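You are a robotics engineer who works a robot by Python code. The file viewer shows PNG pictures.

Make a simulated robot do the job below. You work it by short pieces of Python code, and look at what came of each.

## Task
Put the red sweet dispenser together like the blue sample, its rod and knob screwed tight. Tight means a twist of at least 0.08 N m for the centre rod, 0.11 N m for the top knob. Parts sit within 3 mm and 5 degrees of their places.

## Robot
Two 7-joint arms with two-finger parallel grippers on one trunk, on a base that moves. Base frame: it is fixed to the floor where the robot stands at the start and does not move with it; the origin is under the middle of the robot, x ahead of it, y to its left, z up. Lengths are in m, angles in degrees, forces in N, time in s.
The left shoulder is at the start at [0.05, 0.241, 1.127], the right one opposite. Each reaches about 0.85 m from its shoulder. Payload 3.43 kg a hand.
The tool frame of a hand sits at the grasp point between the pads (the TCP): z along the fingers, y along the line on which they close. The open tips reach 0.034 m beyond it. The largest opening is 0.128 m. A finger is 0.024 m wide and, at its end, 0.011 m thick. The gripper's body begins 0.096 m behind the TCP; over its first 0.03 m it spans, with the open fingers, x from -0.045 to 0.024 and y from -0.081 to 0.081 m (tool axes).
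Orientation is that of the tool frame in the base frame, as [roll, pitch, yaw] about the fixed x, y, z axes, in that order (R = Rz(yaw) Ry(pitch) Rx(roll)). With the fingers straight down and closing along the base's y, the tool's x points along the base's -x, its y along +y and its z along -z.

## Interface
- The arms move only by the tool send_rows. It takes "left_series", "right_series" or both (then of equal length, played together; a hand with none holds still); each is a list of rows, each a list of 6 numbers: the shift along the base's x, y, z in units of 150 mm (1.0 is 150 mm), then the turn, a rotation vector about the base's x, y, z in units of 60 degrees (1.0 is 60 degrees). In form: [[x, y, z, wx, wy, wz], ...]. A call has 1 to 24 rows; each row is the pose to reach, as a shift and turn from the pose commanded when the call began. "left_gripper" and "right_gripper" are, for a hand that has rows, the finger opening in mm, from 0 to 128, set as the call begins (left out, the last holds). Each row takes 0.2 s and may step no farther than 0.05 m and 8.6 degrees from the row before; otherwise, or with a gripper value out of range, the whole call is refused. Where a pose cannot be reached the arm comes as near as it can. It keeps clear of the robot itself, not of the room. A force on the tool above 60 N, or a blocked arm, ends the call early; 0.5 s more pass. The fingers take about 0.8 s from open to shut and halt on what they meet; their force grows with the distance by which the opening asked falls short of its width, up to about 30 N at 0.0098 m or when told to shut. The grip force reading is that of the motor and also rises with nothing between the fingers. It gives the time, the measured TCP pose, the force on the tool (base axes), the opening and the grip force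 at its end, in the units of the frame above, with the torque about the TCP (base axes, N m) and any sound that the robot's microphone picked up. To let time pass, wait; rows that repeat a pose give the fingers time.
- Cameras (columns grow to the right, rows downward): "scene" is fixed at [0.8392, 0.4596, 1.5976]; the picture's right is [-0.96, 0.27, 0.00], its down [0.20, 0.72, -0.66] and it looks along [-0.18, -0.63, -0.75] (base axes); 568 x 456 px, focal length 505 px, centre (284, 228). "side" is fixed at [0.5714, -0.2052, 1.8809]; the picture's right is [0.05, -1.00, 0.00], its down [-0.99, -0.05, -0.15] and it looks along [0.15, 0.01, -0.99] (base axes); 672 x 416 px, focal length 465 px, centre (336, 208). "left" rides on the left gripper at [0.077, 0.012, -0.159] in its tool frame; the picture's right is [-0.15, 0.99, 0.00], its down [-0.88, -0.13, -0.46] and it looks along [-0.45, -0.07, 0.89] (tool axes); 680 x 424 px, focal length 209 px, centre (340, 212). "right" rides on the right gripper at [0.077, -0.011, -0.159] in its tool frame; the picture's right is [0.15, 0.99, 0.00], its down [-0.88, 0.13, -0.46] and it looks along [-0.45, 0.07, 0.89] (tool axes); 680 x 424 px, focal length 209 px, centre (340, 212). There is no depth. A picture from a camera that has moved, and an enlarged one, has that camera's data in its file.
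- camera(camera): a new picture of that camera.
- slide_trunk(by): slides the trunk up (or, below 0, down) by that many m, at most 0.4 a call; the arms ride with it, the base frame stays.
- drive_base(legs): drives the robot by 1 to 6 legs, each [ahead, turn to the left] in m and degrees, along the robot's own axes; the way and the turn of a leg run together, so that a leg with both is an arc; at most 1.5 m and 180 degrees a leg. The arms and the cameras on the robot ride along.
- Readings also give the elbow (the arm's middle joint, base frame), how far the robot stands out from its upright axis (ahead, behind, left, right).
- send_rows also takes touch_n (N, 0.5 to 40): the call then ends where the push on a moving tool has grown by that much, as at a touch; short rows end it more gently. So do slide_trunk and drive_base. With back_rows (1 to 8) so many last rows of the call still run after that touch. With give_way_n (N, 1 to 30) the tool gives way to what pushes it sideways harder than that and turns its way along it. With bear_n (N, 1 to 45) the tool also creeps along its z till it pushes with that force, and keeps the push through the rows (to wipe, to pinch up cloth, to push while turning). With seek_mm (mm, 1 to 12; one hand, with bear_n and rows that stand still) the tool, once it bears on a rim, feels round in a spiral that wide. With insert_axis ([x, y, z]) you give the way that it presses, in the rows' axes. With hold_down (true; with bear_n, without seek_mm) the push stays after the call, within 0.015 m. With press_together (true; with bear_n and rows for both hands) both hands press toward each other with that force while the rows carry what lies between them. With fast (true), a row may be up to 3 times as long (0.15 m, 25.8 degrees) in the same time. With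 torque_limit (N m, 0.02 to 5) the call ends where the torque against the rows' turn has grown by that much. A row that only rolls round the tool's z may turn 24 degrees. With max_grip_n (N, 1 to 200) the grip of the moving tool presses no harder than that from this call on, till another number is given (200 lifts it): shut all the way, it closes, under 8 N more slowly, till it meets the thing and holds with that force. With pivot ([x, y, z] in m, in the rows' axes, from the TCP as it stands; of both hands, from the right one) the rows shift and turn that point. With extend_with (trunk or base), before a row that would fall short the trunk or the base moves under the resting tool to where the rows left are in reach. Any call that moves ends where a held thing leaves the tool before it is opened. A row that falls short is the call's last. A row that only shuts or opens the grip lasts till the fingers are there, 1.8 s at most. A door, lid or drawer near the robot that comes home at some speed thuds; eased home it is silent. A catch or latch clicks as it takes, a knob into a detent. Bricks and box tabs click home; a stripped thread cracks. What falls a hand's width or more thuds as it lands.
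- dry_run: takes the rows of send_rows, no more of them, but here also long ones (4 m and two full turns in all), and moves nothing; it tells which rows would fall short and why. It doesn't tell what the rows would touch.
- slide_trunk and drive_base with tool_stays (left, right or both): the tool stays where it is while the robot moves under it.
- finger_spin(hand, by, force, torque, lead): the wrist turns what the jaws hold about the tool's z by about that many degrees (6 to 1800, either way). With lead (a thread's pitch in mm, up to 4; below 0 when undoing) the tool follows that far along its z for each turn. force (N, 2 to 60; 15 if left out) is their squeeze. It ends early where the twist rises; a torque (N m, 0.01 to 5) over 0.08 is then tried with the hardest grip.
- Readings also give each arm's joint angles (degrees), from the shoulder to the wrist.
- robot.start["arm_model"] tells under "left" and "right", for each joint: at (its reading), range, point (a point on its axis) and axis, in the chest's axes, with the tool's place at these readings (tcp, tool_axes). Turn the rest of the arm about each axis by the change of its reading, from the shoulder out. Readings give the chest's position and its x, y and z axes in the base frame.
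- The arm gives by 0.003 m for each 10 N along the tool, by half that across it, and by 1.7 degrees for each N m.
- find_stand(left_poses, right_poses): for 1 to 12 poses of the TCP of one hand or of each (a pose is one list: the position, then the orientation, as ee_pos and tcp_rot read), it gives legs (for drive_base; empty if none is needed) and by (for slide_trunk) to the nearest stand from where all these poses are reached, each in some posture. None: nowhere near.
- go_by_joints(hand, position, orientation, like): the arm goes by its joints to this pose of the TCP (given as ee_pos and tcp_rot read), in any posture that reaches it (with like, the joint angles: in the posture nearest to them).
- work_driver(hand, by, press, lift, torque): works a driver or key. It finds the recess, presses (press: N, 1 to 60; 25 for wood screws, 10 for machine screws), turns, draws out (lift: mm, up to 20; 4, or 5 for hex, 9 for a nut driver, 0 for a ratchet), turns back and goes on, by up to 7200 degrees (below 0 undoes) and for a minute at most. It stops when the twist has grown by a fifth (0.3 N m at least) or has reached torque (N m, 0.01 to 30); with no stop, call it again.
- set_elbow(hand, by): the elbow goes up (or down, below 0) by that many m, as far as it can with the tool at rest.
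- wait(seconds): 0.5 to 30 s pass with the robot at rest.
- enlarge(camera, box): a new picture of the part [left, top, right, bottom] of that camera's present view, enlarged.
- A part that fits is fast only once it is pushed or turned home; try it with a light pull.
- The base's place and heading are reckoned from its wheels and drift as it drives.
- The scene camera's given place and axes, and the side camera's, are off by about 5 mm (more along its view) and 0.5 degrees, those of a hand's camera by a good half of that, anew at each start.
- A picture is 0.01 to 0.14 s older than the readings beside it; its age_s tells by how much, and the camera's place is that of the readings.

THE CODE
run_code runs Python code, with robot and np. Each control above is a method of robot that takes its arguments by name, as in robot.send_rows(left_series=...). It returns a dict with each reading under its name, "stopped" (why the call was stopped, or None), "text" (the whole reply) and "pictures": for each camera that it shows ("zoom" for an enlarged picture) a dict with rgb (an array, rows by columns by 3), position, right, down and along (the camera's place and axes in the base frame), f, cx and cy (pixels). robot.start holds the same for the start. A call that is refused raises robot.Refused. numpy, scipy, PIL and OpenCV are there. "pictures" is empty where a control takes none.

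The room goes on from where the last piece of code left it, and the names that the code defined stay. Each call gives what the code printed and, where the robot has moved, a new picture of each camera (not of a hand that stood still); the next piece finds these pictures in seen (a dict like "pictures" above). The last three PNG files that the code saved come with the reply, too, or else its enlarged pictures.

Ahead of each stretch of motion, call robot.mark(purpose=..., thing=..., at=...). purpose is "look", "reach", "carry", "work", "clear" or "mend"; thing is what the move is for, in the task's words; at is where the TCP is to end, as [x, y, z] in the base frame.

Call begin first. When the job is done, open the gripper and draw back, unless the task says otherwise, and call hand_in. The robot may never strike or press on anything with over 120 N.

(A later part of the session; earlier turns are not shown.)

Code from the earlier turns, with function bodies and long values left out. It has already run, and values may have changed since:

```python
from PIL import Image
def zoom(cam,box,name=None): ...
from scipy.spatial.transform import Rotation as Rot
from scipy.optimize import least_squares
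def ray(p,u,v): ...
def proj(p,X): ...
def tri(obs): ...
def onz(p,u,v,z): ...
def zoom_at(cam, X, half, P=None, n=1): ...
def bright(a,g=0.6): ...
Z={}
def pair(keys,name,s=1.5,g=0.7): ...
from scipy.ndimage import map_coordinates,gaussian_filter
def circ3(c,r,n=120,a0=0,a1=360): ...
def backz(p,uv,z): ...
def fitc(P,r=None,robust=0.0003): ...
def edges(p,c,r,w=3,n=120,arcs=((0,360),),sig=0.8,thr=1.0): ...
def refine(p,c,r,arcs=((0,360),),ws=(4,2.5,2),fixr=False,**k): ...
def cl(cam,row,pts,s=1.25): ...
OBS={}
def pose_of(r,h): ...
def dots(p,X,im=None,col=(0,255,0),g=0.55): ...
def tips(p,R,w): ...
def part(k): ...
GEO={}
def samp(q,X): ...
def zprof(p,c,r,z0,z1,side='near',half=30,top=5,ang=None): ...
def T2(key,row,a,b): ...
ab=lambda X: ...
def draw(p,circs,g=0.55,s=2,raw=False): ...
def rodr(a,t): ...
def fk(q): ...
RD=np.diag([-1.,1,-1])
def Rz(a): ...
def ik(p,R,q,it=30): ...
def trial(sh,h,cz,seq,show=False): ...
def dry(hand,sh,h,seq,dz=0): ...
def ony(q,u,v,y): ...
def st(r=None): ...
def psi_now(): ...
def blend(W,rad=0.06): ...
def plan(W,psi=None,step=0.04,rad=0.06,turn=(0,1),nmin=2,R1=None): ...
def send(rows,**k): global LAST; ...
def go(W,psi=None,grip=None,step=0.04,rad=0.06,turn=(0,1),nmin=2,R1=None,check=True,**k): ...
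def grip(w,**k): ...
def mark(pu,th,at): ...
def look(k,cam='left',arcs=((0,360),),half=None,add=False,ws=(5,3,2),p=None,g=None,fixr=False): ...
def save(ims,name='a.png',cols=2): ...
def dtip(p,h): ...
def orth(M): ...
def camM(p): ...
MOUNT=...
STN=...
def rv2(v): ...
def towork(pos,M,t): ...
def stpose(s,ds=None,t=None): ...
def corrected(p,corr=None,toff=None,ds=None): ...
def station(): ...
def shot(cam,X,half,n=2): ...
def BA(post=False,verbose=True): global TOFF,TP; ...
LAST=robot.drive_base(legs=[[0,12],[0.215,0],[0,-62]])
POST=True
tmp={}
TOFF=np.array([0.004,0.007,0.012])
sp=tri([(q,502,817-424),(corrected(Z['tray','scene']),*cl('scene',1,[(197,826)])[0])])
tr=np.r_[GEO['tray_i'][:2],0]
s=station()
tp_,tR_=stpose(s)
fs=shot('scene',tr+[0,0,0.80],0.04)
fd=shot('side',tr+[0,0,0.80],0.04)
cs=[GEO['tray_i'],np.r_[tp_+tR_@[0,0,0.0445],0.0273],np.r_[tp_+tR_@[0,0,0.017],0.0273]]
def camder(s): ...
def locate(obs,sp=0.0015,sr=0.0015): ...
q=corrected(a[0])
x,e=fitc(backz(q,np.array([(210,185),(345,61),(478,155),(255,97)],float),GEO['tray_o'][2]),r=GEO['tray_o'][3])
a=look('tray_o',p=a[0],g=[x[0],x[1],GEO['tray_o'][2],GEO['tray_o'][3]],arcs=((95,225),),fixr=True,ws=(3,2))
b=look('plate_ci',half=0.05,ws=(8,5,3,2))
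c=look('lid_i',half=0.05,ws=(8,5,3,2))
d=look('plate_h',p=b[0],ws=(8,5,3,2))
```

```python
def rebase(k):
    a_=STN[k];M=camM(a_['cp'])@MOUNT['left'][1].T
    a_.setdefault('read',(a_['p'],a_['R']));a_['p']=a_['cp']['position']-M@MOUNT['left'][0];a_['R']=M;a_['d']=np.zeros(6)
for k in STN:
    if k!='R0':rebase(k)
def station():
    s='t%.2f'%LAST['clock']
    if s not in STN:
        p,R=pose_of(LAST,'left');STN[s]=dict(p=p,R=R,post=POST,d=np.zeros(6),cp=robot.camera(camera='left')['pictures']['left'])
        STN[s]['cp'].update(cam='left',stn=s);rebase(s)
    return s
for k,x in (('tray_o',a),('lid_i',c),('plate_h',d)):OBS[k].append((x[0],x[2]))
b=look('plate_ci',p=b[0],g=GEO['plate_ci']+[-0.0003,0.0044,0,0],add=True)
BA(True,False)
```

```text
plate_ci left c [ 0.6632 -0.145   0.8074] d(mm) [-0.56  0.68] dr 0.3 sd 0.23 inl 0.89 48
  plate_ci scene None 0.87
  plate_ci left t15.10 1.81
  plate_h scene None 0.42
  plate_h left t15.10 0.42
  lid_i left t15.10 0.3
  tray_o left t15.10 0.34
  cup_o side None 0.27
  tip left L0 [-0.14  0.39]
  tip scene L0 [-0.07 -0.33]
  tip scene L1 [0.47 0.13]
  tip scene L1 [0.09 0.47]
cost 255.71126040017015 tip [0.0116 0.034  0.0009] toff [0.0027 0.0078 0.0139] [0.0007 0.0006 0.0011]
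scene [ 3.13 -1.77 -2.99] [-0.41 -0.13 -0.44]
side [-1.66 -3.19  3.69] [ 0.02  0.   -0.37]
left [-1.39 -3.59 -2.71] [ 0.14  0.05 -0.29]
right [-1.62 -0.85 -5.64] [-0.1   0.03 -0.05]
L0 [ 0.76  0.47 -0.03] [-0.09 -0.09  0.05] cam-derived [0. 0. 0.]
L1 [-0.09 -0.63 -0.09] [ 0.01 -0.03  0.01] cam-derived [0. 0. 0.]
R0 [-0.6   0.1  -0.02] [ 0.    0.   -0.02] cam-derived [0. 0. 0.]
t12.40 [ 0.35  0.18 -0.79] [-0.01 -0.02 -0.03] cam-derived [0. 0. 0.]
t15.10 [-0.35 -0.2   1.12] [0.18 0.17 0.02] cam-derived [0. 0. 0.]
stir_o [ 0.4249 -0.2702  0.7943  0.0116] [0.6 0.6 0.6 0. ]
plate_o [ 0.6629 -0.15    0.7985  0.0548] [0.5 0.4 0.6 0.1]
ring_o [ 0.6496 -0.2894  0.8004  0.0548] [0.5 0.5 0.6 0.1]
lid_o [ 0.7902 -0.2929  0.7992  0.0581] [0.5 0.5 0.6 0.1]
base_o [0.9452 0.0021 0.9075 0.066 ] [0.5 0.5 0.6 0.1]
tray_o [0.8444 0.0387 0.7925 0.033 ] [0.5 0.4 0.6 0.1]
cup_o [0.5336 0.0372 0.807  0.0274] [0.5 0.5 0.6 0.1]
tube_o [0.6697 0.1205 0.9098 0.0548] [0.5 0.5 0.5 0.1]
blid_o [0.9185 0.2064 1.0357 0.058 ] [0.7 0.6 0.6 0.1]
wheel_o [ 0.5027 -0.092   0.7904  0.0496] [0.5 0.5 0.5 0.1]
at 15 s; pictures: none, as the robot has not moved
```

```python
OBS['plate_ci'].pop();OBS['plate_h'].pop()
def coarse(q,g,arcs=((0,360),),rng=0.005,stp=0.00025):
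    im=q['rgb'].astype(float);gx=np.stack([gaussian_filter(im[...,i],1.2,order=(0,1)) for i in range(3)],-1);gy=np.stack([gaussian_filter(im[...,i],1.2,order=(1,0)) for i in range(3)],-1)
    P=np.vstack([circ3(g[:3],g[3],max(6,int((a1-a0)/4)),a0,a1) for a0,a1 in arcs]);P2=np.vstack([circ3(g[:3],g[3],max(6,int((a1-a0)/4)),a0+.1,a1+.1) for a0,a1 in arcs])
    t=proj(q,P2)-proj(q,P);t/=np.linalg.norm(t,axis=1)[:,None];H,W=im.shape[:2];best=(-1,)
    for dx in np.arange(-rng,rng+1e-9,stp):
        for dy in np.arange(-rng,rng+1e-9,stp):
            uv=proj(q,P+[dx,dy,0]);u=np.clip(uv[:,0].astype(int),0,W-1);v=np.clip(uv[:,1].astype(int),0,H-1)
            sc=np.sqrt(np.linalg.norm(gx[v,u]*t[:,1:2]-gy[v,u]*t[:,0:1],axis=1)).mean()
            if sc>best[0]:best=(sc,dx,dy)
    return g+[best[1],best[2],0,0]
def look(k,cam='left',arcs=((0,360),),half=None,add=False,ws=(2.5,2),p=None,g=None,fixr=False,rng=0.004):
    g=GEO[k] if g is None else np.array(g,float)
    if p is None:p=shot(cam,g[:3],half or g[3]*1.5)
    q=corrected(p);g2=coarse(q,g,arcs,rng) if rng else g
    c,r,uv,sd,fr=refine(q,g2[:3],g[3],arcs=arcs,ws=ws,fixr=fixr)
    print(k,p['cam'],'c',c,'d(mm)',np.round((c-g[:3])[:2]*1e3,2),'dr',round((r-g[3])*1e3,2),'sd',round(sd*1e3,2),'inl',round(fr,2),len(uv))
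    if add:OBS[k].append((p,uv))
    return p,np.r_[c,r],uv
STN[s]['d']=np.zeros(6)
b=look('plate_ci',p=b[0],add=True)
BA(True,False)
tp_,tR_=stpose(s);print('tool',tp_,Rot.from_matrix(tR_@RD.T).as_euler('zyx',degrees=True))
e=look('cup top',p=a[0],g=np.r_[tp_+tR_@[0,0,0.017],0.0274],rng=0.002)
e2=look('cup bottom',p=a[0],g=np.r_[tp_+tR_@[0,0,0.0445],0.0274],arcs=((110,210),),fixr=True,rng=0.001)
cs=[GEO['tray_i'],np.r_[tp_+tR_@[0,0,0.0445],0.0274],np.r_[tp_+tR_@[0,0,0.017],0.0274]]
save([draw(a[0],cs+[GEO['tray_o']],s=1),draw(fs,cs,s=1),draw(fd,cs,s=1)])
```

```text
plate_ci left c [ 0.663  -0.152   0.8054] d(mm) [ 0.13 -2.02] dr -0.14 sd 0.03 inl 1.0 120
  cup_o side None 0.27
  tip left L0 [-0.12  0.39]
  tip scene L0 [-0.02 -0.35]
  tip scene L1 [0.43 0.13]
  tip scene L1 [0.06 0.4 ]
cost 59.08621444052092 tip [0.0116 0.034  0.0008] toff [0.0028 0.0074 0.0145] [0.0006 0.0006 0.0011]
scene [ 3.31 -2.05 -2.94] [-0.42 -0.14 -0.41]
side [-1.1  -2.79  3.76] [ 0.04 -0.03 -0.36]
left [-1.28 -3.96 -2.6 ] [ 0.04  0.02 -0.29]
right [-1.61 -0.95 -5.52] [-0.13  0.03 -0.05]
L0 [ 0.69  0.43 -0.04] [-0.06 -0.04  0.05] cam-derived [0. 0. 0.]
L1 [-0.01 -0.74  0.01] [0.02 0.02 0.02] cam-derived [0. 0. 0.]
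R0 [-0.66  0.2  -0.01] [ 0.01 -0.   -0.02] cam-derived [0. 0. 0.]
t12.40 [ 0.28 -0.13 -0.57] [ 0.03 -0.01  0.02] cam-derived [0. 0. 0.]
t15.10 [-0.29  0.11  0.59] [-0.01  0.03 -0.04] cam-derived [0. 0. 0.]
stir_o [ 0.4252 -0.2706  0.7945  0.0116] [0.6 0.6 0.5 0. ]
plate_o [ 0.6632 -0.1504  0.7987  0.0548] [0.4 0.4 0.5 0.1]
ring_o [ 0.6499 -0.2898  0.8006  0.0548] [0.5 0.5 0.5 0.1]
lid_o [ 0.7904 -0.2932  0.7996  0.058 ] [0.5 0.5 0.6 0.1]
base_o [0.9452 0.0018 0.9079 0.066 ] [0.5 0.5 0.6 0.1]
tray_o [0.8445 0.0384 0.7928 0.033 ] [0.5 0.4 0.6 0.1]
cup_o [0.5338 0.0367 0.8072 0.0274] [0.5 0.5 0.5 0.1]
tube_o [0.6697 0.12   0.91   0.0548] [0.5 0.5 0.5 0.1]
blid_o [0.9184 0.206  1.036  0.058 ] [0.6 0.6 0.6 0.1]
wheel_o [ 0.5029 -0.0925  0.7906  0.0496] [0.5 0.5 0.5 0.1]
tool [0.8439 0.0368 0.8438] [-19.8059  -0.2309  -0.0249]
cup top left c [0.8432 0.0373 0.8268] d(mm) [-0.78  0.48] dr -0.2 sd 0.09 inl 0.79 77
cup bottom left c [0.844  0.0369 0.7993] d(mm) [-0.15  0.14] dr 0.0 sd 0.04 inl 1.0 33
at 15 s; pictures: a.png
```

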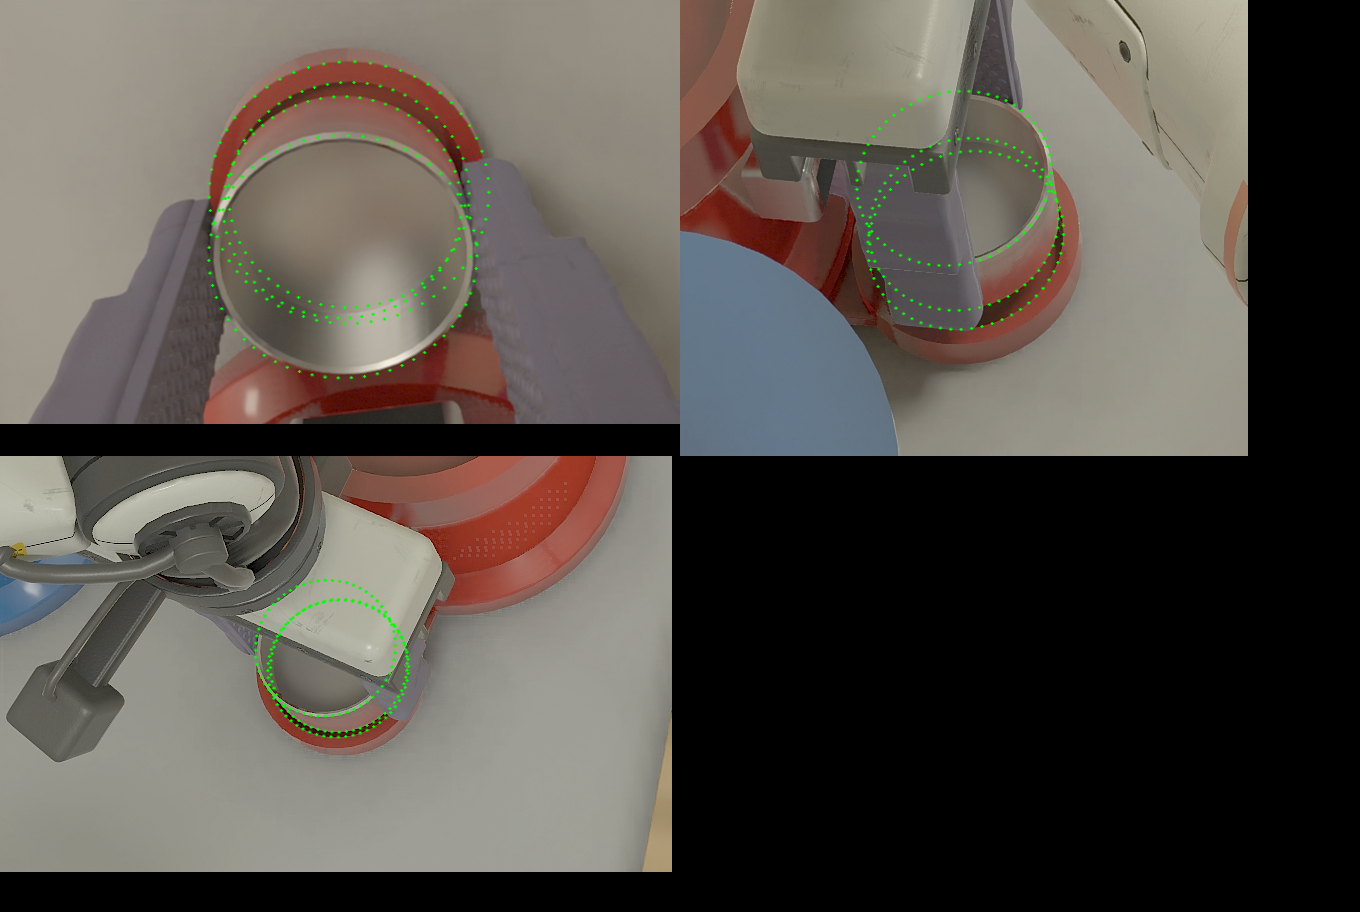

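```python
def cur(): return stpose(station())
def plan(W,psi=None,step=0.04,rad=0.06,turn=(0,1),nmin=2,R1=None):
    p,R=cur();P=blend([p]+list(W),rad);s=np.r_[0,np.cumsum(np.linalg.norm(np.diff(P,axis=0),axis=1))];L=max(s[-1],1e-9)
    if R1 is None:R1=R if psi is None else Rz(psi)@RD
    rv=Rot.from_matrix(R1@R.T).as_rotvec()
    for n in range(nmin,25):
        k=np.arange(n)+0.5;v=np.minimum(1,np.minimum(k/2,(n-k)/3));u=np.cumsum(v)/v.sum()
        X=np.stack([np.interp(u*L,s,P[:,i]) for i in range(3)],1);X[-1]=P[-1]
        tt=np.clip(((np.arange(n)+1)/n-turn[0])/(turn[1]-turn[0]),0,1);w=0.6*tt+0.4*(3*tt**2-2*tt**3)
        ds=np.linalg.norm(np.diff(np.vstack([p,X]),axis=0),axis=1).max();da=np.diff(np.r_[0,w]).max()*np.degrees(np.linalg.norm(rv))
        if ds<=step and da<=8.3:break
    assert ds<0.0499 and da<8.59,(ds,da)
    return [list(map(float,np.r_[(x-p)/0.15,np.degrees(rv)*ww/60])) for x,ww in zip(X,w)]
def lower(dxy,dz,first=0.002,rot=(0,0,0),stepz=0.004,touch=3,**k):
    # sideways correction within the first few mm, then straight down
    zs=[first]+list(np.linspace(first,dz,int(np.ceil((dz-first)/stepz))+1)[1:])
    rows=[[float(dxy[0]/0.15),float(dxy[1]/0.15),float(-z/0.15)]+[float(a/60) for a in rot] for z in zs]
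    if touch:k['touch_n']=touch
    r=send(rows,**k);p,R=cur();print('   cam-derived',p,np.round(Rot.from_matrix(R@RD.T).as_euler('zyx',degrees=True),2));return r
r=lower([0.0006,0.0015],0.0148,stepz=0.003)
```

```text
t 16.9 pos [0.8451 0.0386 0.8304] psi,tiltY,tiltX [-19.9   -0.32  -0.01] F [-0.2, 0.0, 0.4] M [0.01, 0.0, -0.01] w 0.0536 gf 14.9 stop stopped in row 6 (left hand): the force on the tool changed by as much as was asked; the commanded pose now lies on the row's line, as far along as the tool got
   q [92.2, 78.5, -103.4, 95.5, -90.9, 78.7, -133.6] elbow [0.7069, 0.2986, 1.1234] chest [0.2137, 0.0458, 1.1286]
    {"left joints allow a turn about the tool's z of": [30.0, -300.0], 'stopped in row 6 (left hand)': "the force on the tool changed by as much as was asked; the commanded pose now lies on the row's line, as far along as the tool got"}
   cam-derived [0.8454 0.0409 0.8318] [-19.81  -0.2    0.1 ]
at 17 s; pictures: scene, left, side
```

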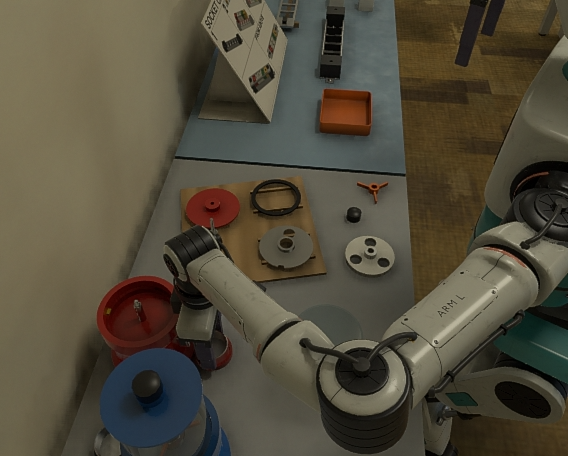

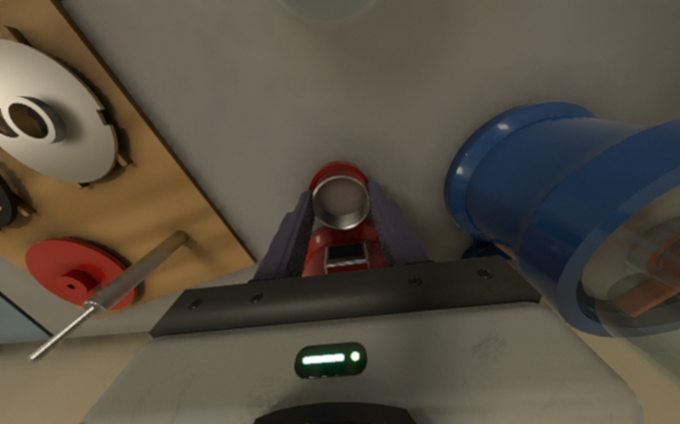

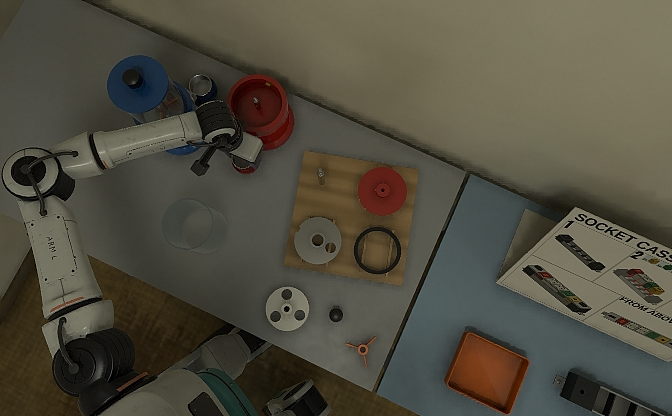

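```python
PRED=None
def fuse(k,pred=None):
    a_=STN[k];old=stpose(k)[0] if a_['post'] else None;rp,rR=a_['read'];M=camM(a_['cp'])@MOUNT['left'][1].T;R=orth(M+rR)
    cp=a_['cp']['position']-R@MOUNT['left'][0]
    a_['p']=(rp+cp)/2 if pred is None else (rp+cp+2*pred)/4;a_['R']=R;a_['d']=np.zeros(6)
def station():
    s='t%.2f'%LAST['clock']
    if s not in STN:
        STN[s]=dict(read=pose_of(LAST,'left'),post=POST,cp=robot.camera(camera='left')['pictures']['left'],d=np.zeros(6));STN[s]['p'],STN[s]['R']=STN[s]['read']
        STN[s]['cp'].update(cam='left',stn=s);fuse(s,PRED)
    return s
def send(rows,**k):
    global LAST,PRED
    p0=cur()[0];LAST=robot.send_rows(left_series=rows,**k)
    PRED=p0+np.array(rows[-1][:3])*0.15 if (LAST['stopped'] is None and 'bear_n' not in k) else None
    st();return LAST
fuse(station())
a=look('tray_o',half=0.05,arcs=((95,225),),fixr=True);b=look('lid_i',half=0.05);c=look('plate_ci',half=0.05)
locate([('tray_o',a[0],a[2]),('lid_i',b[0],b[2]),('plate_ci',c[0],c[2])])
p0=cur()[0]
mark('clear','cup',p0+[0,0,0.06])
grip(70)
wh=np.r_[GEO['wheel_o'][:2],GEO['wheel_o'][2]+0.0025+0.034]
mark('reach','dosing wheel',wh)
go([p0+[0,0,0.075],wh+[0,0,0.07],wh],psi=-10,turn=(0.1,0.85),rad=0.05)
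```

```text
tray_o left c [0.8449 0.039  0.7928] d(mm) [0.4  0.62] dr 0.0 sd 0.08 inl 1.0 43
lid_i left c [ 0.7904 -0.2907  0.8118] d(mm) [0.04 2.54] dr -0.04 sd 0.04 inl 1.0 120
plate_ci left c [ 0.664  -0.1486  0.8071] d(mm) [0.79 1.86] dr -0.13 sd 0.04 inl 1.0 120
station t16.90 [-0.51 -0.52  0.73] [-0.03  0.02  0.07] cost 1.3 sd [0.14 0.14 0.37] true [0.8448 0.0392 0.8319]
t 17.7 pos [0.8451 0.0386 0.8304] psi,tiltY,tiltX [-19.9   -0.32  -0.01] F [0.1, 0.0, 0.3] M [-0.04, 0.04, 0.01] w 0.0706 gf 0.1 stop None
   q [92.2, 78.5, -103.4, 95.6, -90.9, 78.7, -133.6] elbow [0.7069, 0.2986, 1.1234] chest [0.2138, 0.0458, 1.1286]
    {'left_mean force': [-0.36, 0.07, -0.07], 'right_mean force': [0.17, -0.13, 0.27], "left joints allow a turn about the tool's z of": [30.0, -300.0]}
t 21.1 pos [ 0.5037 -0.0911  0.8262] psi,tiltY,tiltX [-10.2   0.   -0. ] F [-0.2, -0.3, -0.7] M [0.01, 0.01, 0.02] w 0.0706 gf 0.1 stop None
   q [88.5, 40.2, -103.6, 133.8, -101.1, 80.3, -46.4] elbow [0.73, 0.099, 1.1174] chest [0.2132, 0.0459, 1.1272]
    {"left joints allow a turn about the tool's z of": [120.0, -220.0]}
at 21 s; pictures: scene, left, side, 272_zoom.png, 273_zoom.png, 274_zoom.png
```

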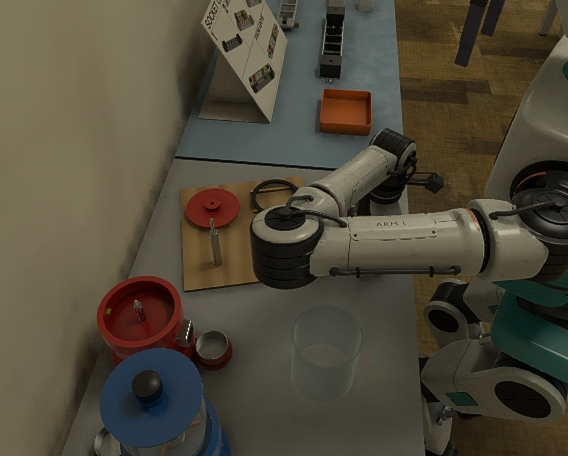

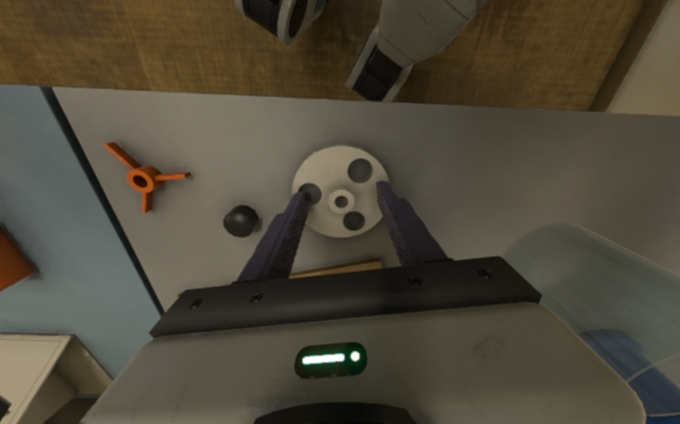

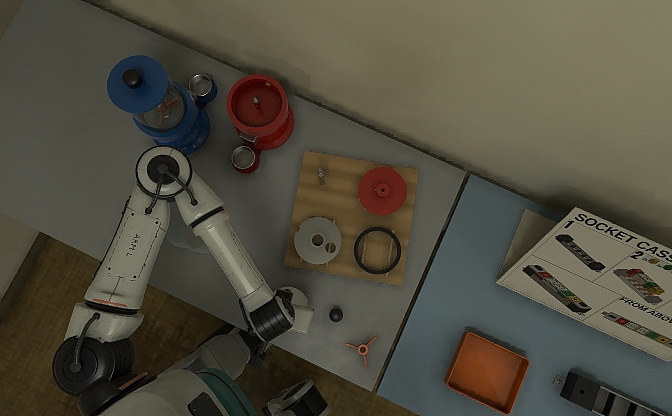

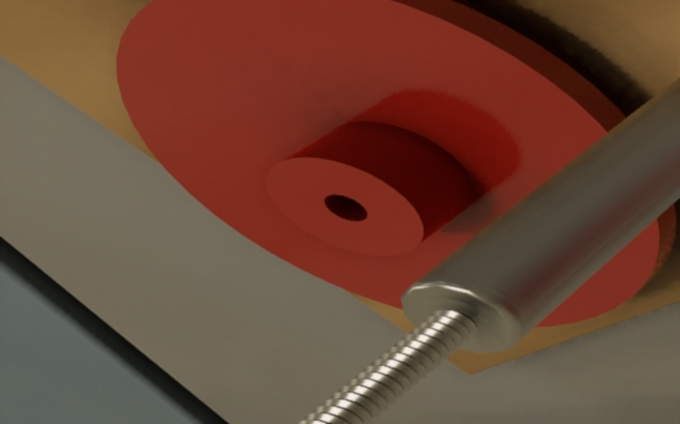

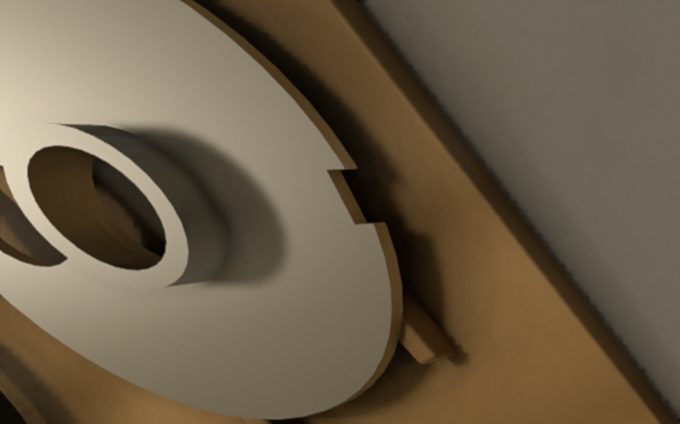

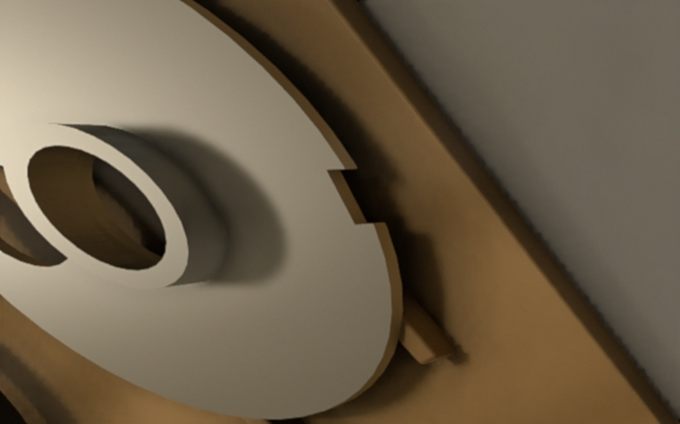

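```python
def circ_multi(obs,g,tilt=False,fixr=False):
    # 3D circle from edge points of several pictures
    qs=[(corrected(p),uv) for p,uv in obs]
    def f(x):
        n=np.array([x[4],x[5],1.0]) if tilt else np.array([0,0,1.0]);n/=np.linalg.norm(n);res=[]
        for q,uv in qs:
            d=q['along'][None]+np.outer((uv[:,0]-q['cx'])/q['f'],q['right'])+np.outer((uv[:,1]-q['cy'])/q['f'],q['down'])
            P=q['position']+d*(((x[:3]-q['position'])@n)/(d@n))[:,None];res.append(np.linalg.norm(P-x[:3],axis=1)-(g[3] if fixr else x[3]))
        return np.r_[np.concatenate(res),1e-5*(x[3]-g[3]),1e-6*x[4:]]
    r=least_squares(f,np.r_[g,0,0],loss='soft_l1',f_scale=0.0002,x_scale=[1e-3]*4+[1e-2]*2)
    print('  circle',r.x[:4],'tilt',np.round(np.degrees(r.x[4:]),2),'rms',round(r.fun.std()*1e3,2));return r.x
g=np.r_[GEO['tray_o'][:2],0.8132,0.0274]
u=look('cup','scene',g=g);v=look('cup','side',g=g);circ_multi([(u[0],u[2]),(v[0],v[2])],g,True)
a=look('wheel_i',half=0.055,add=True);b=look('wheel_o',p=a[0],arcs=((100,240),(-50,30)),add=True);c=look('stir_i',half=0.05,add=True)
BA(True,False);tp_,tR_=cur();print('hub in tool',tR_.T@(GEO['wheel_i'][:3]-tp_),tp_)
save([draw(x[0],[x[1]],s=1) for x in (u,v,b,c)])
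```

```text
cup scene c [0.8447 0.0392 0.8132] d(mm) [0.21 0.84] dr -0.19 sd 0.16 inl 0.73 80
cup side c [0.8446 0.0394 0.8132] d(mm) [0.11 1.  ] dr -0.24 sd 0.22 inl 0.91 106
  circle [0.8446 0.0393 0.8133 0.0272] tilt [ 0.97 -0.1 ] rms 0.2
wheel_i left c [ 0.503  -0.0917  0.8037] d(mm) [0.08 0.86] dr 0.0 sd 0.03 inl 1.0 120
wheel_o left c [ 0.503  -0.0917  0.7906] d(mm) [0.1  0.86] dr 0.01 sd 0.05 inl 0.97 70
stir_i left c [ 0.4254 -0.2699  0.7945] d(mm) [0.23 0.78] dr 0.01 sd 0.03 inl 1.0 120
  cup_o side None 0.27
  tip left L0 [-0.12  0.37]
  tip scene L0 [ 0.01 -0.34]
  tip scene L1 [0.43 0.14]
  tip scene L1 [0.07 0.39]
cost 60.262466235847924 tip [0.0116 0.034  0.0008] toff [0.0029 0.0078 0.0145] [0.0005 0.0006 0.001 ]
scene [ 3.11 -2.17 -2.74] [-0.42 -0.12 -0.4 ]
side [-0.96 -2.68  3.93] [ 0.04 -0.03 -0.34]
left [-1.27 -3.94 -2.56] [ 0.05  0.02 -0.26]
right [-1.61 -0.96 -5.46] [-0.13  0.03 -0.04]
L0 [ 0.73  0.41 -0.04] [-0.06 -0.04  0.06] cam-derived [0. 0. 0.]
L1 [-0.01 -0.76  0.04] [0.02 0.02 0.02] cam-derived [0. 0. 0.]
R0 [-0.69  0.24 -0.05] [ 0.01 -0.   -0.03] cam-derived [0. 0. 0.]
t12.40 [ 0.31  0.13 -0.59] [ 0.03 -0.01  0.02] cam-derived [0. 0. 0.]
t15.10 [-0.25  0.31  0.61] [-0.01  0.02 -0.04] cam-derived [0. 0. 0.]
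t21.10 [-0.06 -0.49  0.02] [ 0.   -0.   -0.02] cam-derived [0.18 0.26 0.58]
stir_o [ 0.4252 -0.2702  0.7945  0.0116] [0.5 0.5 0.5 0. ]
plate_o [ 0.6632 -0.1501  0.7987  0.0548] [0.3 0.4 0.5 0.1]
ring_o [ 0.6498 -0.2894  0.8006  0.0548] [0.4 0.4 0.5 0.1]
lid_o [ 0.7903 -0.2929  0.7995  0.058 ] [0.4 0.5 0.6 0.1]
base_o [0.9453 0.0019 0.9078 0.066 ] [0.5 0.5 0.6 0.1]
tray_o [0.8445 0.0386 0.7928 0.033 ] [0.4 0.4 0.6 0.1]
cup_o [0.5339 0.0371 0.8072 0.0274] [0.4 0.4 0.5 0.1]
tube_o [0.6698 0.1202 0.91   0.0548] [0.4 0.4 0.5 0.1]
blid_o [0.9185 0.2061 1.036  0.058 ] [0.6 0.6 0.6 0.1]
wheel_o [ 0.503  -0.0922  0.7906  0.0496] [0.4 0.4 0.5 0.1]
hub in tool [0.0003 0.0003 0.0233] [ 0.5032 -0.0925  0.827 ]
at 21 s; pictures: a.png
```

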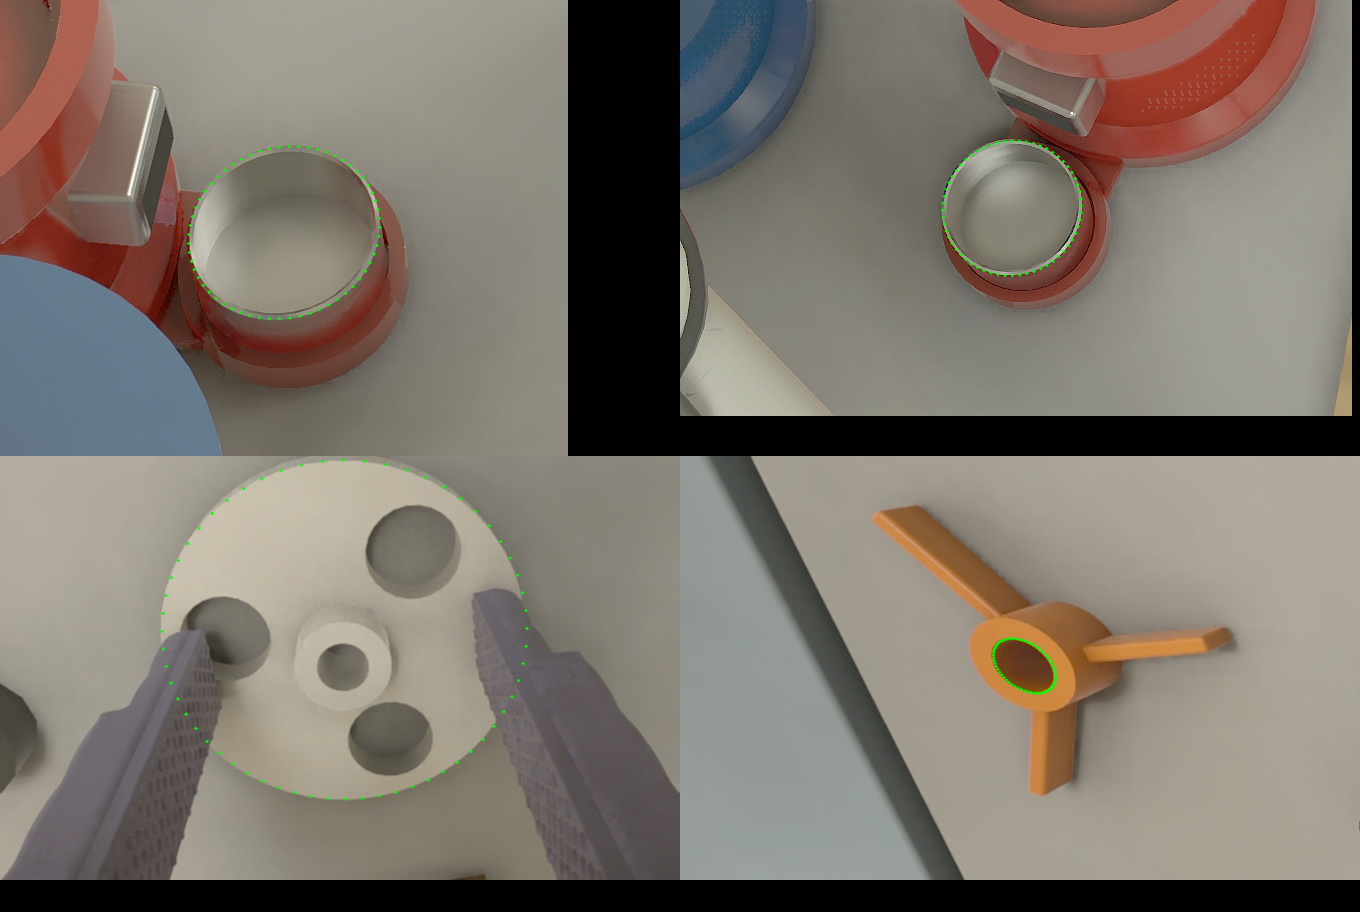

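```python
grip(0,max_grip_n=25)
assert 0.021<LAST['left_grip_width']<0.027
AXI=np.r_[GEO['base_o'][:2],0]
mark('carry','dosing wheel',AXI+[0,0,0.927])
p0=cur()[0]
go([p0+[0,0,0.13],AXI+[0,0,1.025],AXI+[0,0,0.9745]],psi=-6,rad=0.08)
def held(name,z,r,half=None,p=None,**k):
    tp_,tR_=cur();x=look(name,g=np.r_[tp_+tR_@[0,0,z],r],half=half,p=p,**k);print('   in tool',np.round(tR_.T@(x[1][:3]-tp_)*1e3,2));return x
a=held('wheel_o',0.0364,0.0496,half=0.08,arcs=((100,250),(-60,40)));b=look('base_o',p=a[0],arcs=((110,240),),fixr=True)
u=held('wheel_o',0.0364,0.0496,half=0.07,cam='scene');v=held('wheel_o',0.0364,0.0496,half=0.07,cam='side')
save([draw(x[0],[x[1]],s=1) for x in (a,b,u,v)])
```

```text
t 22.8 pos [ 0.5046 -0.0905  0.8266] psi,tiltY,tiltX [-10.2   0.   -0. ] F [0.1, 0.3, -0.6] M [0.0, 0.02, -0.01] w 0.0232 gf 22.9 stop None
   q [88.6, 40.2, -103.6, 133.8, -101.0, 80.4, -46.4] elbow [0.73, 0.099, 1.1174] chest [0.2132, 0.0459, 1.1272]
    {'left_mean force': [-0.13, -0.08, -0.35], 'right_mean force': [0.18, -0.17, -0.11], "left joints allow a turn about the tool's z of": [120.0, -220.0]}
t 26.7 pos [0.9451 0.0025 0.9746] psi,tiltY,tiltX [-6.3  -0.03  0.3 ] F [0.0, 0.8, -1.7] M [0.01, -0.03, 0.01] w 0.0232 gf 22.4 stop None
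   q [100.8, 60.4, -91.0, 59.7, -89.8, 100.1, -137.8] elbow [0.7334, 0.2091, 1.1632] chest [0.2134, 0.0463, 1.128]
    {"left joints allow a turn about the tool's z of": [30.0, -310.0]}
wheel_o left c [0.944  0.0038 0.9378] d(mm) [-1.09  1.4 ] dr 0.6 sd 0.23 inl 0.88 49
   in tool [ 1.23  1.27 36.41]
base_o left c [0.946  0.0024 0.9078] d(mm) [0.76 0.5 ] dr 0.0 sd 0.16 inl 0.95 38
wheel_o scene c [0.9443 0.0017 0.9378] d(mm) [-0.76 -0.7 ] dr -0.11 sd 0.11 inl 0.95 100
   in tool [ 0.68 -0.78 36.4 ]
wheel_o side c [0.9405 0.0001 0.9378] d(mm) [-4.56 -2.31] dr -0.36 sd 0.16 inl 0.87 75
   in tool [ 4.29 -2.79 36.39]
at 27 s; pictures: scene, left, side, a.png
```

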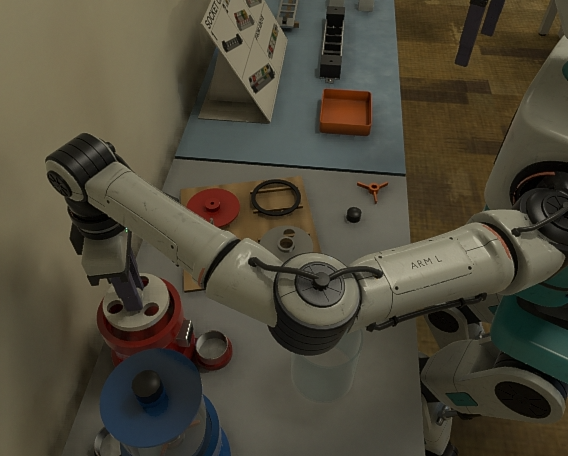

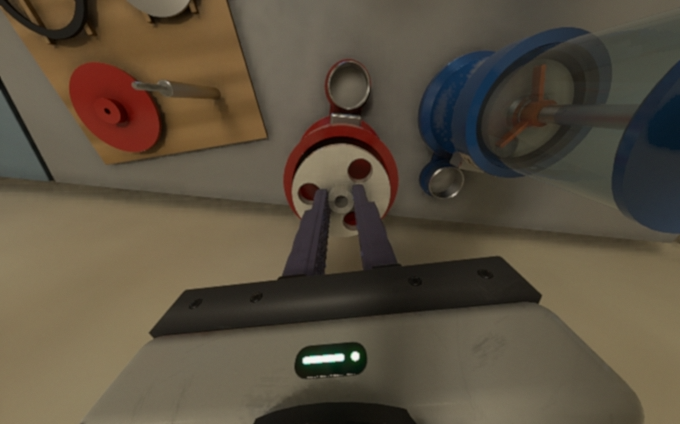

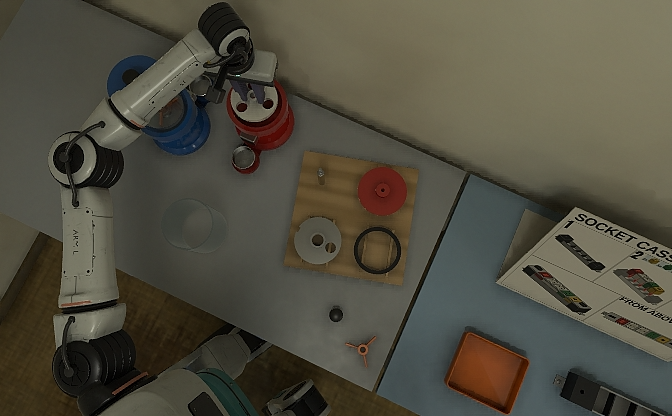

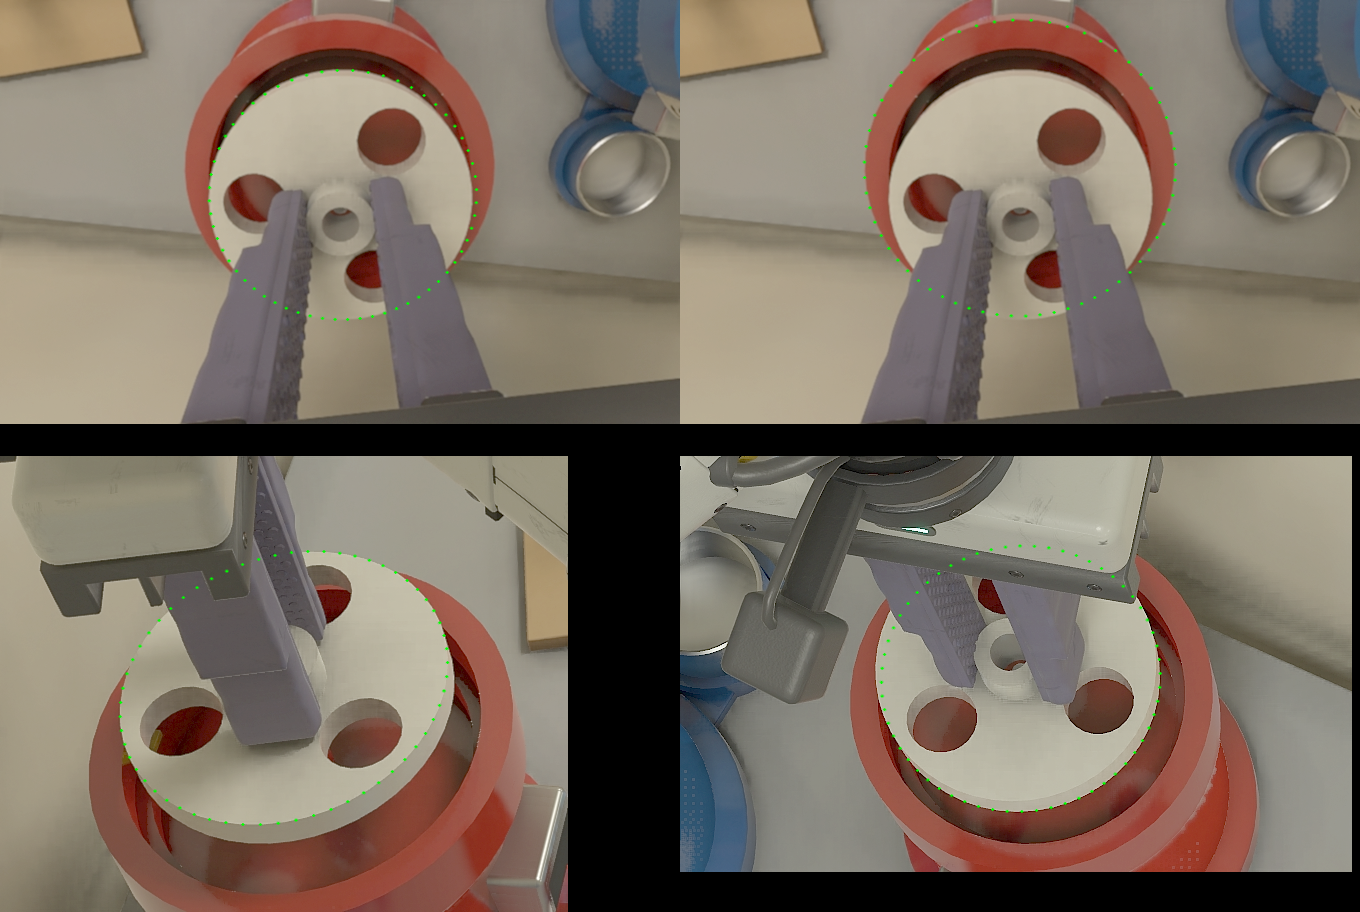

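```python
b=look('base_o',p=a[0],arcs=((60,160),(185,290)),fixr=True,rng=0.002,add=True);c=look('lid_i',half=0.05,add=True)
BA(True,False)
h=held('wheel_i',0.0233,0.0067,half=0.03,rng=0.002);v=held('wheel_i',0.0233,0.0067,p=v[0],rng=0.002);u=held('wheel_o',0.0364,0.0496,p=u[0],rng=0.002)
v2=held('wheel bottom',0.0473,0.0496,p=v[0],arcs=((140,270),),fixr=True,rng=0.002)
print(cur()[0],Rot.from_matrix(cur()[1]@RD.T).as_euler('zyx',degrees=True),GEO['base_o'])
```

```text
base_o left c [0.946  0.0025 0.9078] d(mm) [0.77 0.57] dr 0.0 sd 0.23 inl 0.8 53
lid_i left c [ 0.791  -0.2911  0.8118] d(mm) [0.68 1.87] dr -0.0 sd 0.03 inl 1.0 120
  cup_o side None 0.27
  tip left L0 [-0.13  0.39]
  tip scene L0 [ 0.   -0.35]
  tip scene L1 [0.43 0.14]
  tip scene L1 [0.07 0.4 ]
cost 64.20625183390241 tip [0.0116 0.034  0.0008] toff [0.003  0.0079 0.0143] [0.0005 0.0006 0.0009]
scene [ 2.67 -1.85 -2.94] [-0.41 -0.1  -0.43]
side [-0.71 -3.32  3.86] [ 0.   -0.05 -0.34]
left [-1.25 -3.84 -2.65] [ 0.08  0.02 -0.28]
right [-1.64 -0.87 -5.52] [-0.1   0.04 -0.04]
L0 [ 0.77  0.46 -0.08] [-0.06 -0.04  0.05] cam-derived [0. 0. 0.]
L1 [-0.06 -0.71 -0.12] [0.03 0.02 0.02] cam-derived [0. 0. 0.]
R0 [-0.67  0.17  0.01] [ 0.    0.   -0.02] cam-derived [0. 0. 0.]
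t12.40 [ 0.49  0.2  -0.76] [ 0.03 -0.01  0.01] cam-derived [0. 0. 0.]
t15.10 [-0.1   0.46  0.36] [ 0.    0.01 -0.04] cam-derived [0. 0. 0.]
t21.10 [-0.02 -0.38 -0.11] [ 0.01 -0.   -0.03] cam-derived [0.18 0.26 0.58]
t26.70 [-0.34 -0.29  0.66] [-0.03  0.01  0.03] cam-derived [-0.43  0.45 -0.98]
stir_o [ 0.4252 -0.2702  0.7944  0.0116] [0.5 0.5 0.5 0. ]
plate_o [ 0.6633 -0.15    0.7984  0.0548] [0.3 0.3 0.5 0.1]
ring_o [ 0.6499 -0.2894  0.8004  0.0548] [0.4 0.4 0.5 0.1]
lid_o [ 0.7905 -0.2929  0.7992  0.058 ] [0.4 0.4 0.5 0.1]
base_o [0.9456 0.0021 0.9074 0.066 ] [0.4 0.4 0.5 0.1]
tray_o [0.8447 0.0388 0.7924 0.033 ] [0.3 0.3 0.5 0.1]
cup_o [0.534  0.0372 0.8071 0.0274] [0.4 0.4 0.5 0.1]
tube_o [0.67   0.1204 0.9098 0.0549] [0.4 0.4 0.5 0.1]
blid_o [0.9189 0.2063 1.0357 0.058 ] [0.5 0.5 0.6 0.1]
wheel_o [ 0.503  -0.0921  0.7905  0.0496] [0.4 0.4 0.5 0.1]
wheel_i left c [0.9443 0.0023 0.9516] d(mm) [-0.44  0.22] dr 0.06 sd 0.04 inl 1.0 120
   in tool [ 0.46  0.18 23.3 ]
wheel_i side c [0.9444 0.0021 0.9516] d(mm) [-0.33  0.07] dr 0.09 sd 0.09 inl 0.91 95
   in tool [ 0.34  0.03 23.3 ]
wheel_o scene c [0.9444 0.0026 0.9385] d(mm) [-0.29  0.47] dr -0.17 sd 0.11 inl 0.95 100
   in tool [ 0.34  0.44 36.4 ]
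wheel bottom side c [0.9444 0.0022 0.9276] d(mm) [-0.3   0.06] dr 0.0 sd 0.06 inl 1.0 43
   in tool [ 0.31  0.02 47.3 ]
[0.9447 0.002  0.9749] [-6.1741  0.0632  0.2408] [0.9456 0.0021 0.9074 0.066 ]
at 27 s; pictures: 302_zoom.png, 303_zoom.png, 304_zoom.png
```

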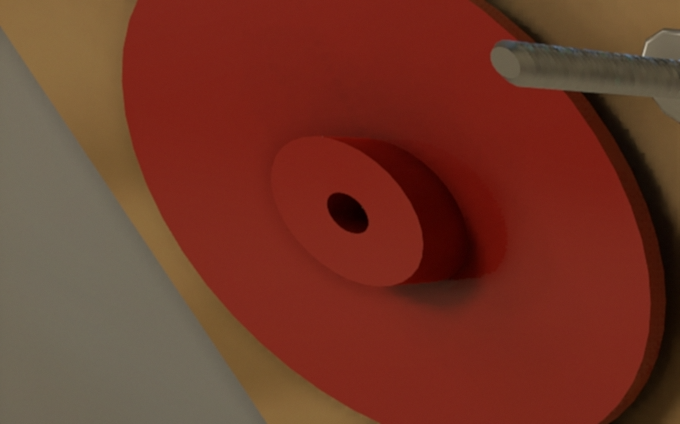

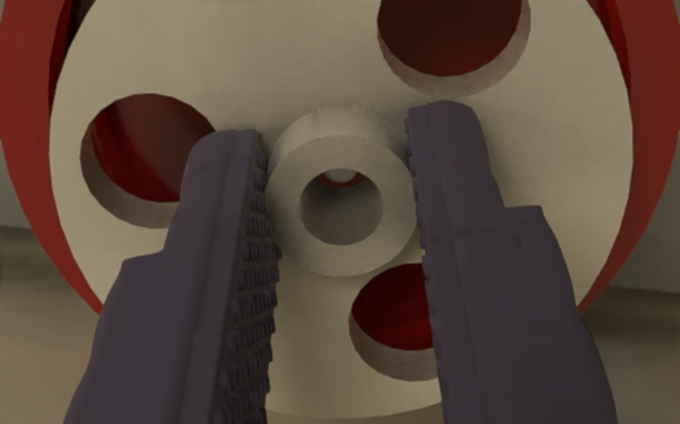

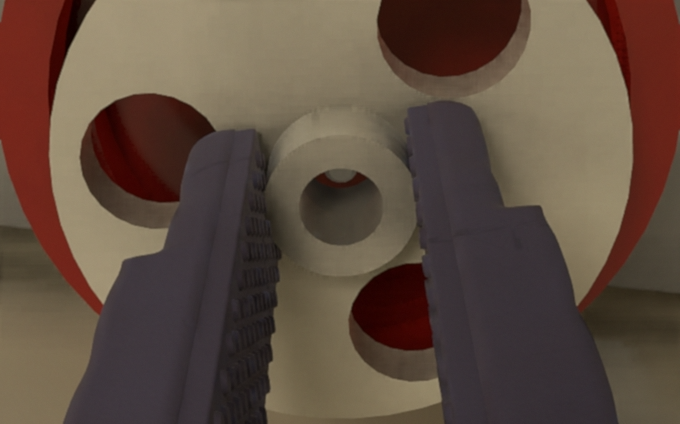

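```python
r=lower([0.0011,-0.0001],0.050,stepz=0.005,touch=4,rot=(-0.2,0,0))
```

```text
t 29.7 pos [0.9463 0.0016 0.9273] psi,tiltY,tiltX [-5.7   0.13 -0.29] F [0.6, 0.2, 0.8] M [0.04, -0.06, 0.01] w 0.0232 gf 22.0 stop stopped in row 11 (left hand): the force on the tool changed by as much as was asked; the commanded pose now lies on the row's line, as far along as the tool got
   q [95.1, 61.7, -91.2, 61.3, -89.2, 94.0, -137.0] elbow [0.7317, 0.2133, 1.1422] chest [0.2132, 0.0462, 1.1279]
    {"left joints allow a turn about the tool's z of": [30.0, -310.0], 'stopped in row 11 (left hand)': "the force on the tool changed by as much as was asked; the commanded pose now lies on the row's line, as far along as the tool got"}
   cam-derived [0.946  0.0011 0.9274] [-5.65  0.15 -0.31]
at 30 s; pictures: scene, left, side
```

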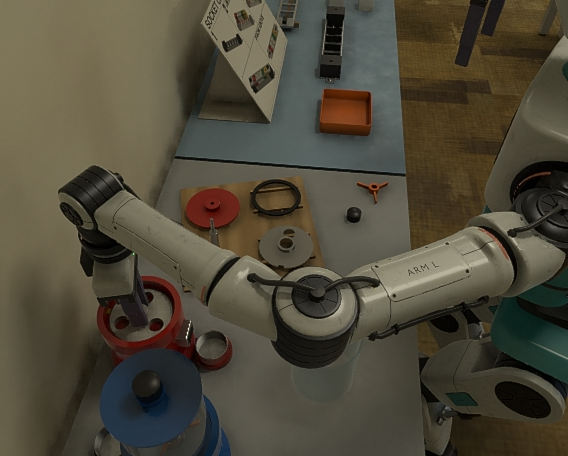

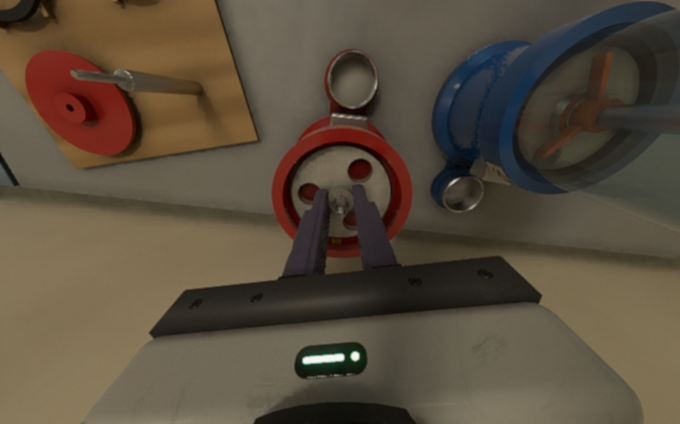

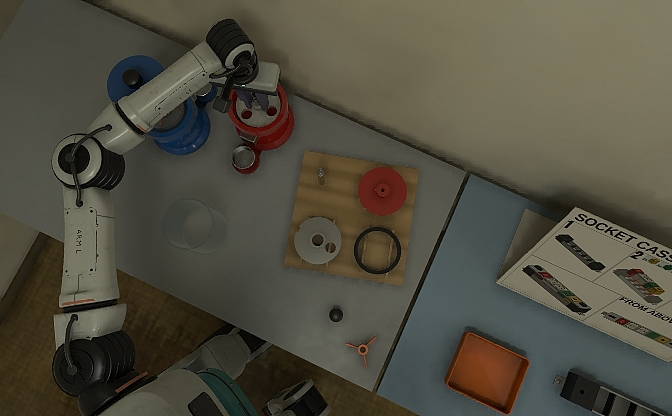

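```python
a=look('base_i',half=0.07,arcs=((70,275),),rng=0.002,add=True);b=look('base_o',p=a[0],arcs=((50,130),(215,300),(-15,5)),rng=0.002,add=True);c=look('lid_i',half=0.05,add=True)
BA(True,False)
AXI=np.r_[GEO['base_o'][:2],0]
kp=shot('left',AXI+[0.03,-0.01,0.90],0.02,n=4)
h=held('wheel_o',0.0364,0.0496,p=a[0],arcs=((100,250),),rng=0.001)
Image.fromarray(draw(kp,[],s=2)).save('a.png')
```

```text
base_i left c [0.9455 0.0018 0.9075] d(mm) [-0.08 -0.22] dr -0.07 sd 0.06 inl 1.0 66
base_o left c [0.9455 0.0018 0.9074] d(mm) [-0.05 -0.22] dr -0.02 sd 0.06 inl 1.0 58
lid_i left c [ 0.7903 -0.2934  0.8115] d(mm) [-0.1 -0.5] dr 0.01 sd 0.03 inl 1.0 120
  cup_o side None 0.27
  tip left L0 [-0.14  0.38]
  tip scene L0 [ 0.01 -0.35]
  tip scene L1 [0.42 0.14]
  tip scene L1 [0.07 0.41]
cost 65.22044091176636 tip [0.0116 0.034  0.0008] toff [0.003  0.0079 0.0143] [0.0005 0.0006 0.0009]
scene [ 2.63 -1.79 -2.89] [-0.41 -0.1  -0.42]
side [-0.72 -3.34  3.9 ] [ 0.   -0.04 -0.34]
left [-1.26 -3.85 -2.67] [ 0.07  0.02 -0.27]
right [-1.64 -0.88 -5.51] [-0.1   0.04 -0.04]
L0 [ 0.78  0.45 -0.09] [-0.07 -0.04  0.06] cam-derived [0. 0. 0.]
L1 [-0.05 -0.72 -0.11] [0.03 0.02 0.02] cam-derived [0. 0. 0.]
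R0 [-0.68  0.17  0.01] [ 0.    0.   -0.03] cam-derived [0. 0. 0.]
t12.40 [ 0.48  0.17 -0.78] [ 0.03 -0.    0.01] cam-derived [0. 0. 0.]
t15.10 [-0.11  0.41  0.37] [-0.    0.01 -0.04] cam-derived [0. 0. 0.]
t21.10 [-0.02 -0.4  -0.09] [ 0.01 -0.   -0.03] cam-derived [0.18 0.26 0.58]
t26.70 [-0.35 -0.34  0.66] [-0.04  0.01  0.03] cam-derived [-0.43  0.45 -0.98]
t29.70 [ 0.02  0.14 -0.03] [ 0.02 -0.01 -0.  ] cam-derived [-0.27 -0.49  0.1 ]
stir_o [ 0.4252 -0.2702  0.7944  0.0116] [0.5 0.5 0.5 0. ]
plate_o [ 0.6633 -0.1501  0.7985  0.0548] [0.3 0.3 0.5 0.1]
ring_o [ 0.6499 -0.2894  0.8004  0.0548] [0.4 0.4 0.5 0.1]
lid_o [ 0.7904 -0.2929  0.7992  0.058 ] [0.3 0.4 0.5 0.1]
base_o [0.9456 0.002  0.9074 0.066 ] [0.3 0.3 0.5 0.1]
tray_o [0.8447 0.0387 0.7924 0.033 ] [0.3 0.3 0.5 0.1]
cup_o [0.534  0.0372 0.8071 0.0274] [0.4 0.4 0.5 0.1]
tube_o [0.67   0.1204 0.9098 0.0549] [0.3 0.3 0.5 0.1]
blid_o [0.9189 0.2062 1.0356 0.058 ] [0.4 0.4 0.5 0.1]
wheel_o [ 0.503  -0.0921  0.7905  0.0496] [0.4 0.4 0.5 0.1]
wheel_o left c [0.9456 0.0014 0.891 ] d(mm) [-0.4  0.3] dr -0.12 sd 0.06 inl 1.0 50
   in tool [ 0.43  0.26 36.4 ]
at 30 s; pictures: a.png
```

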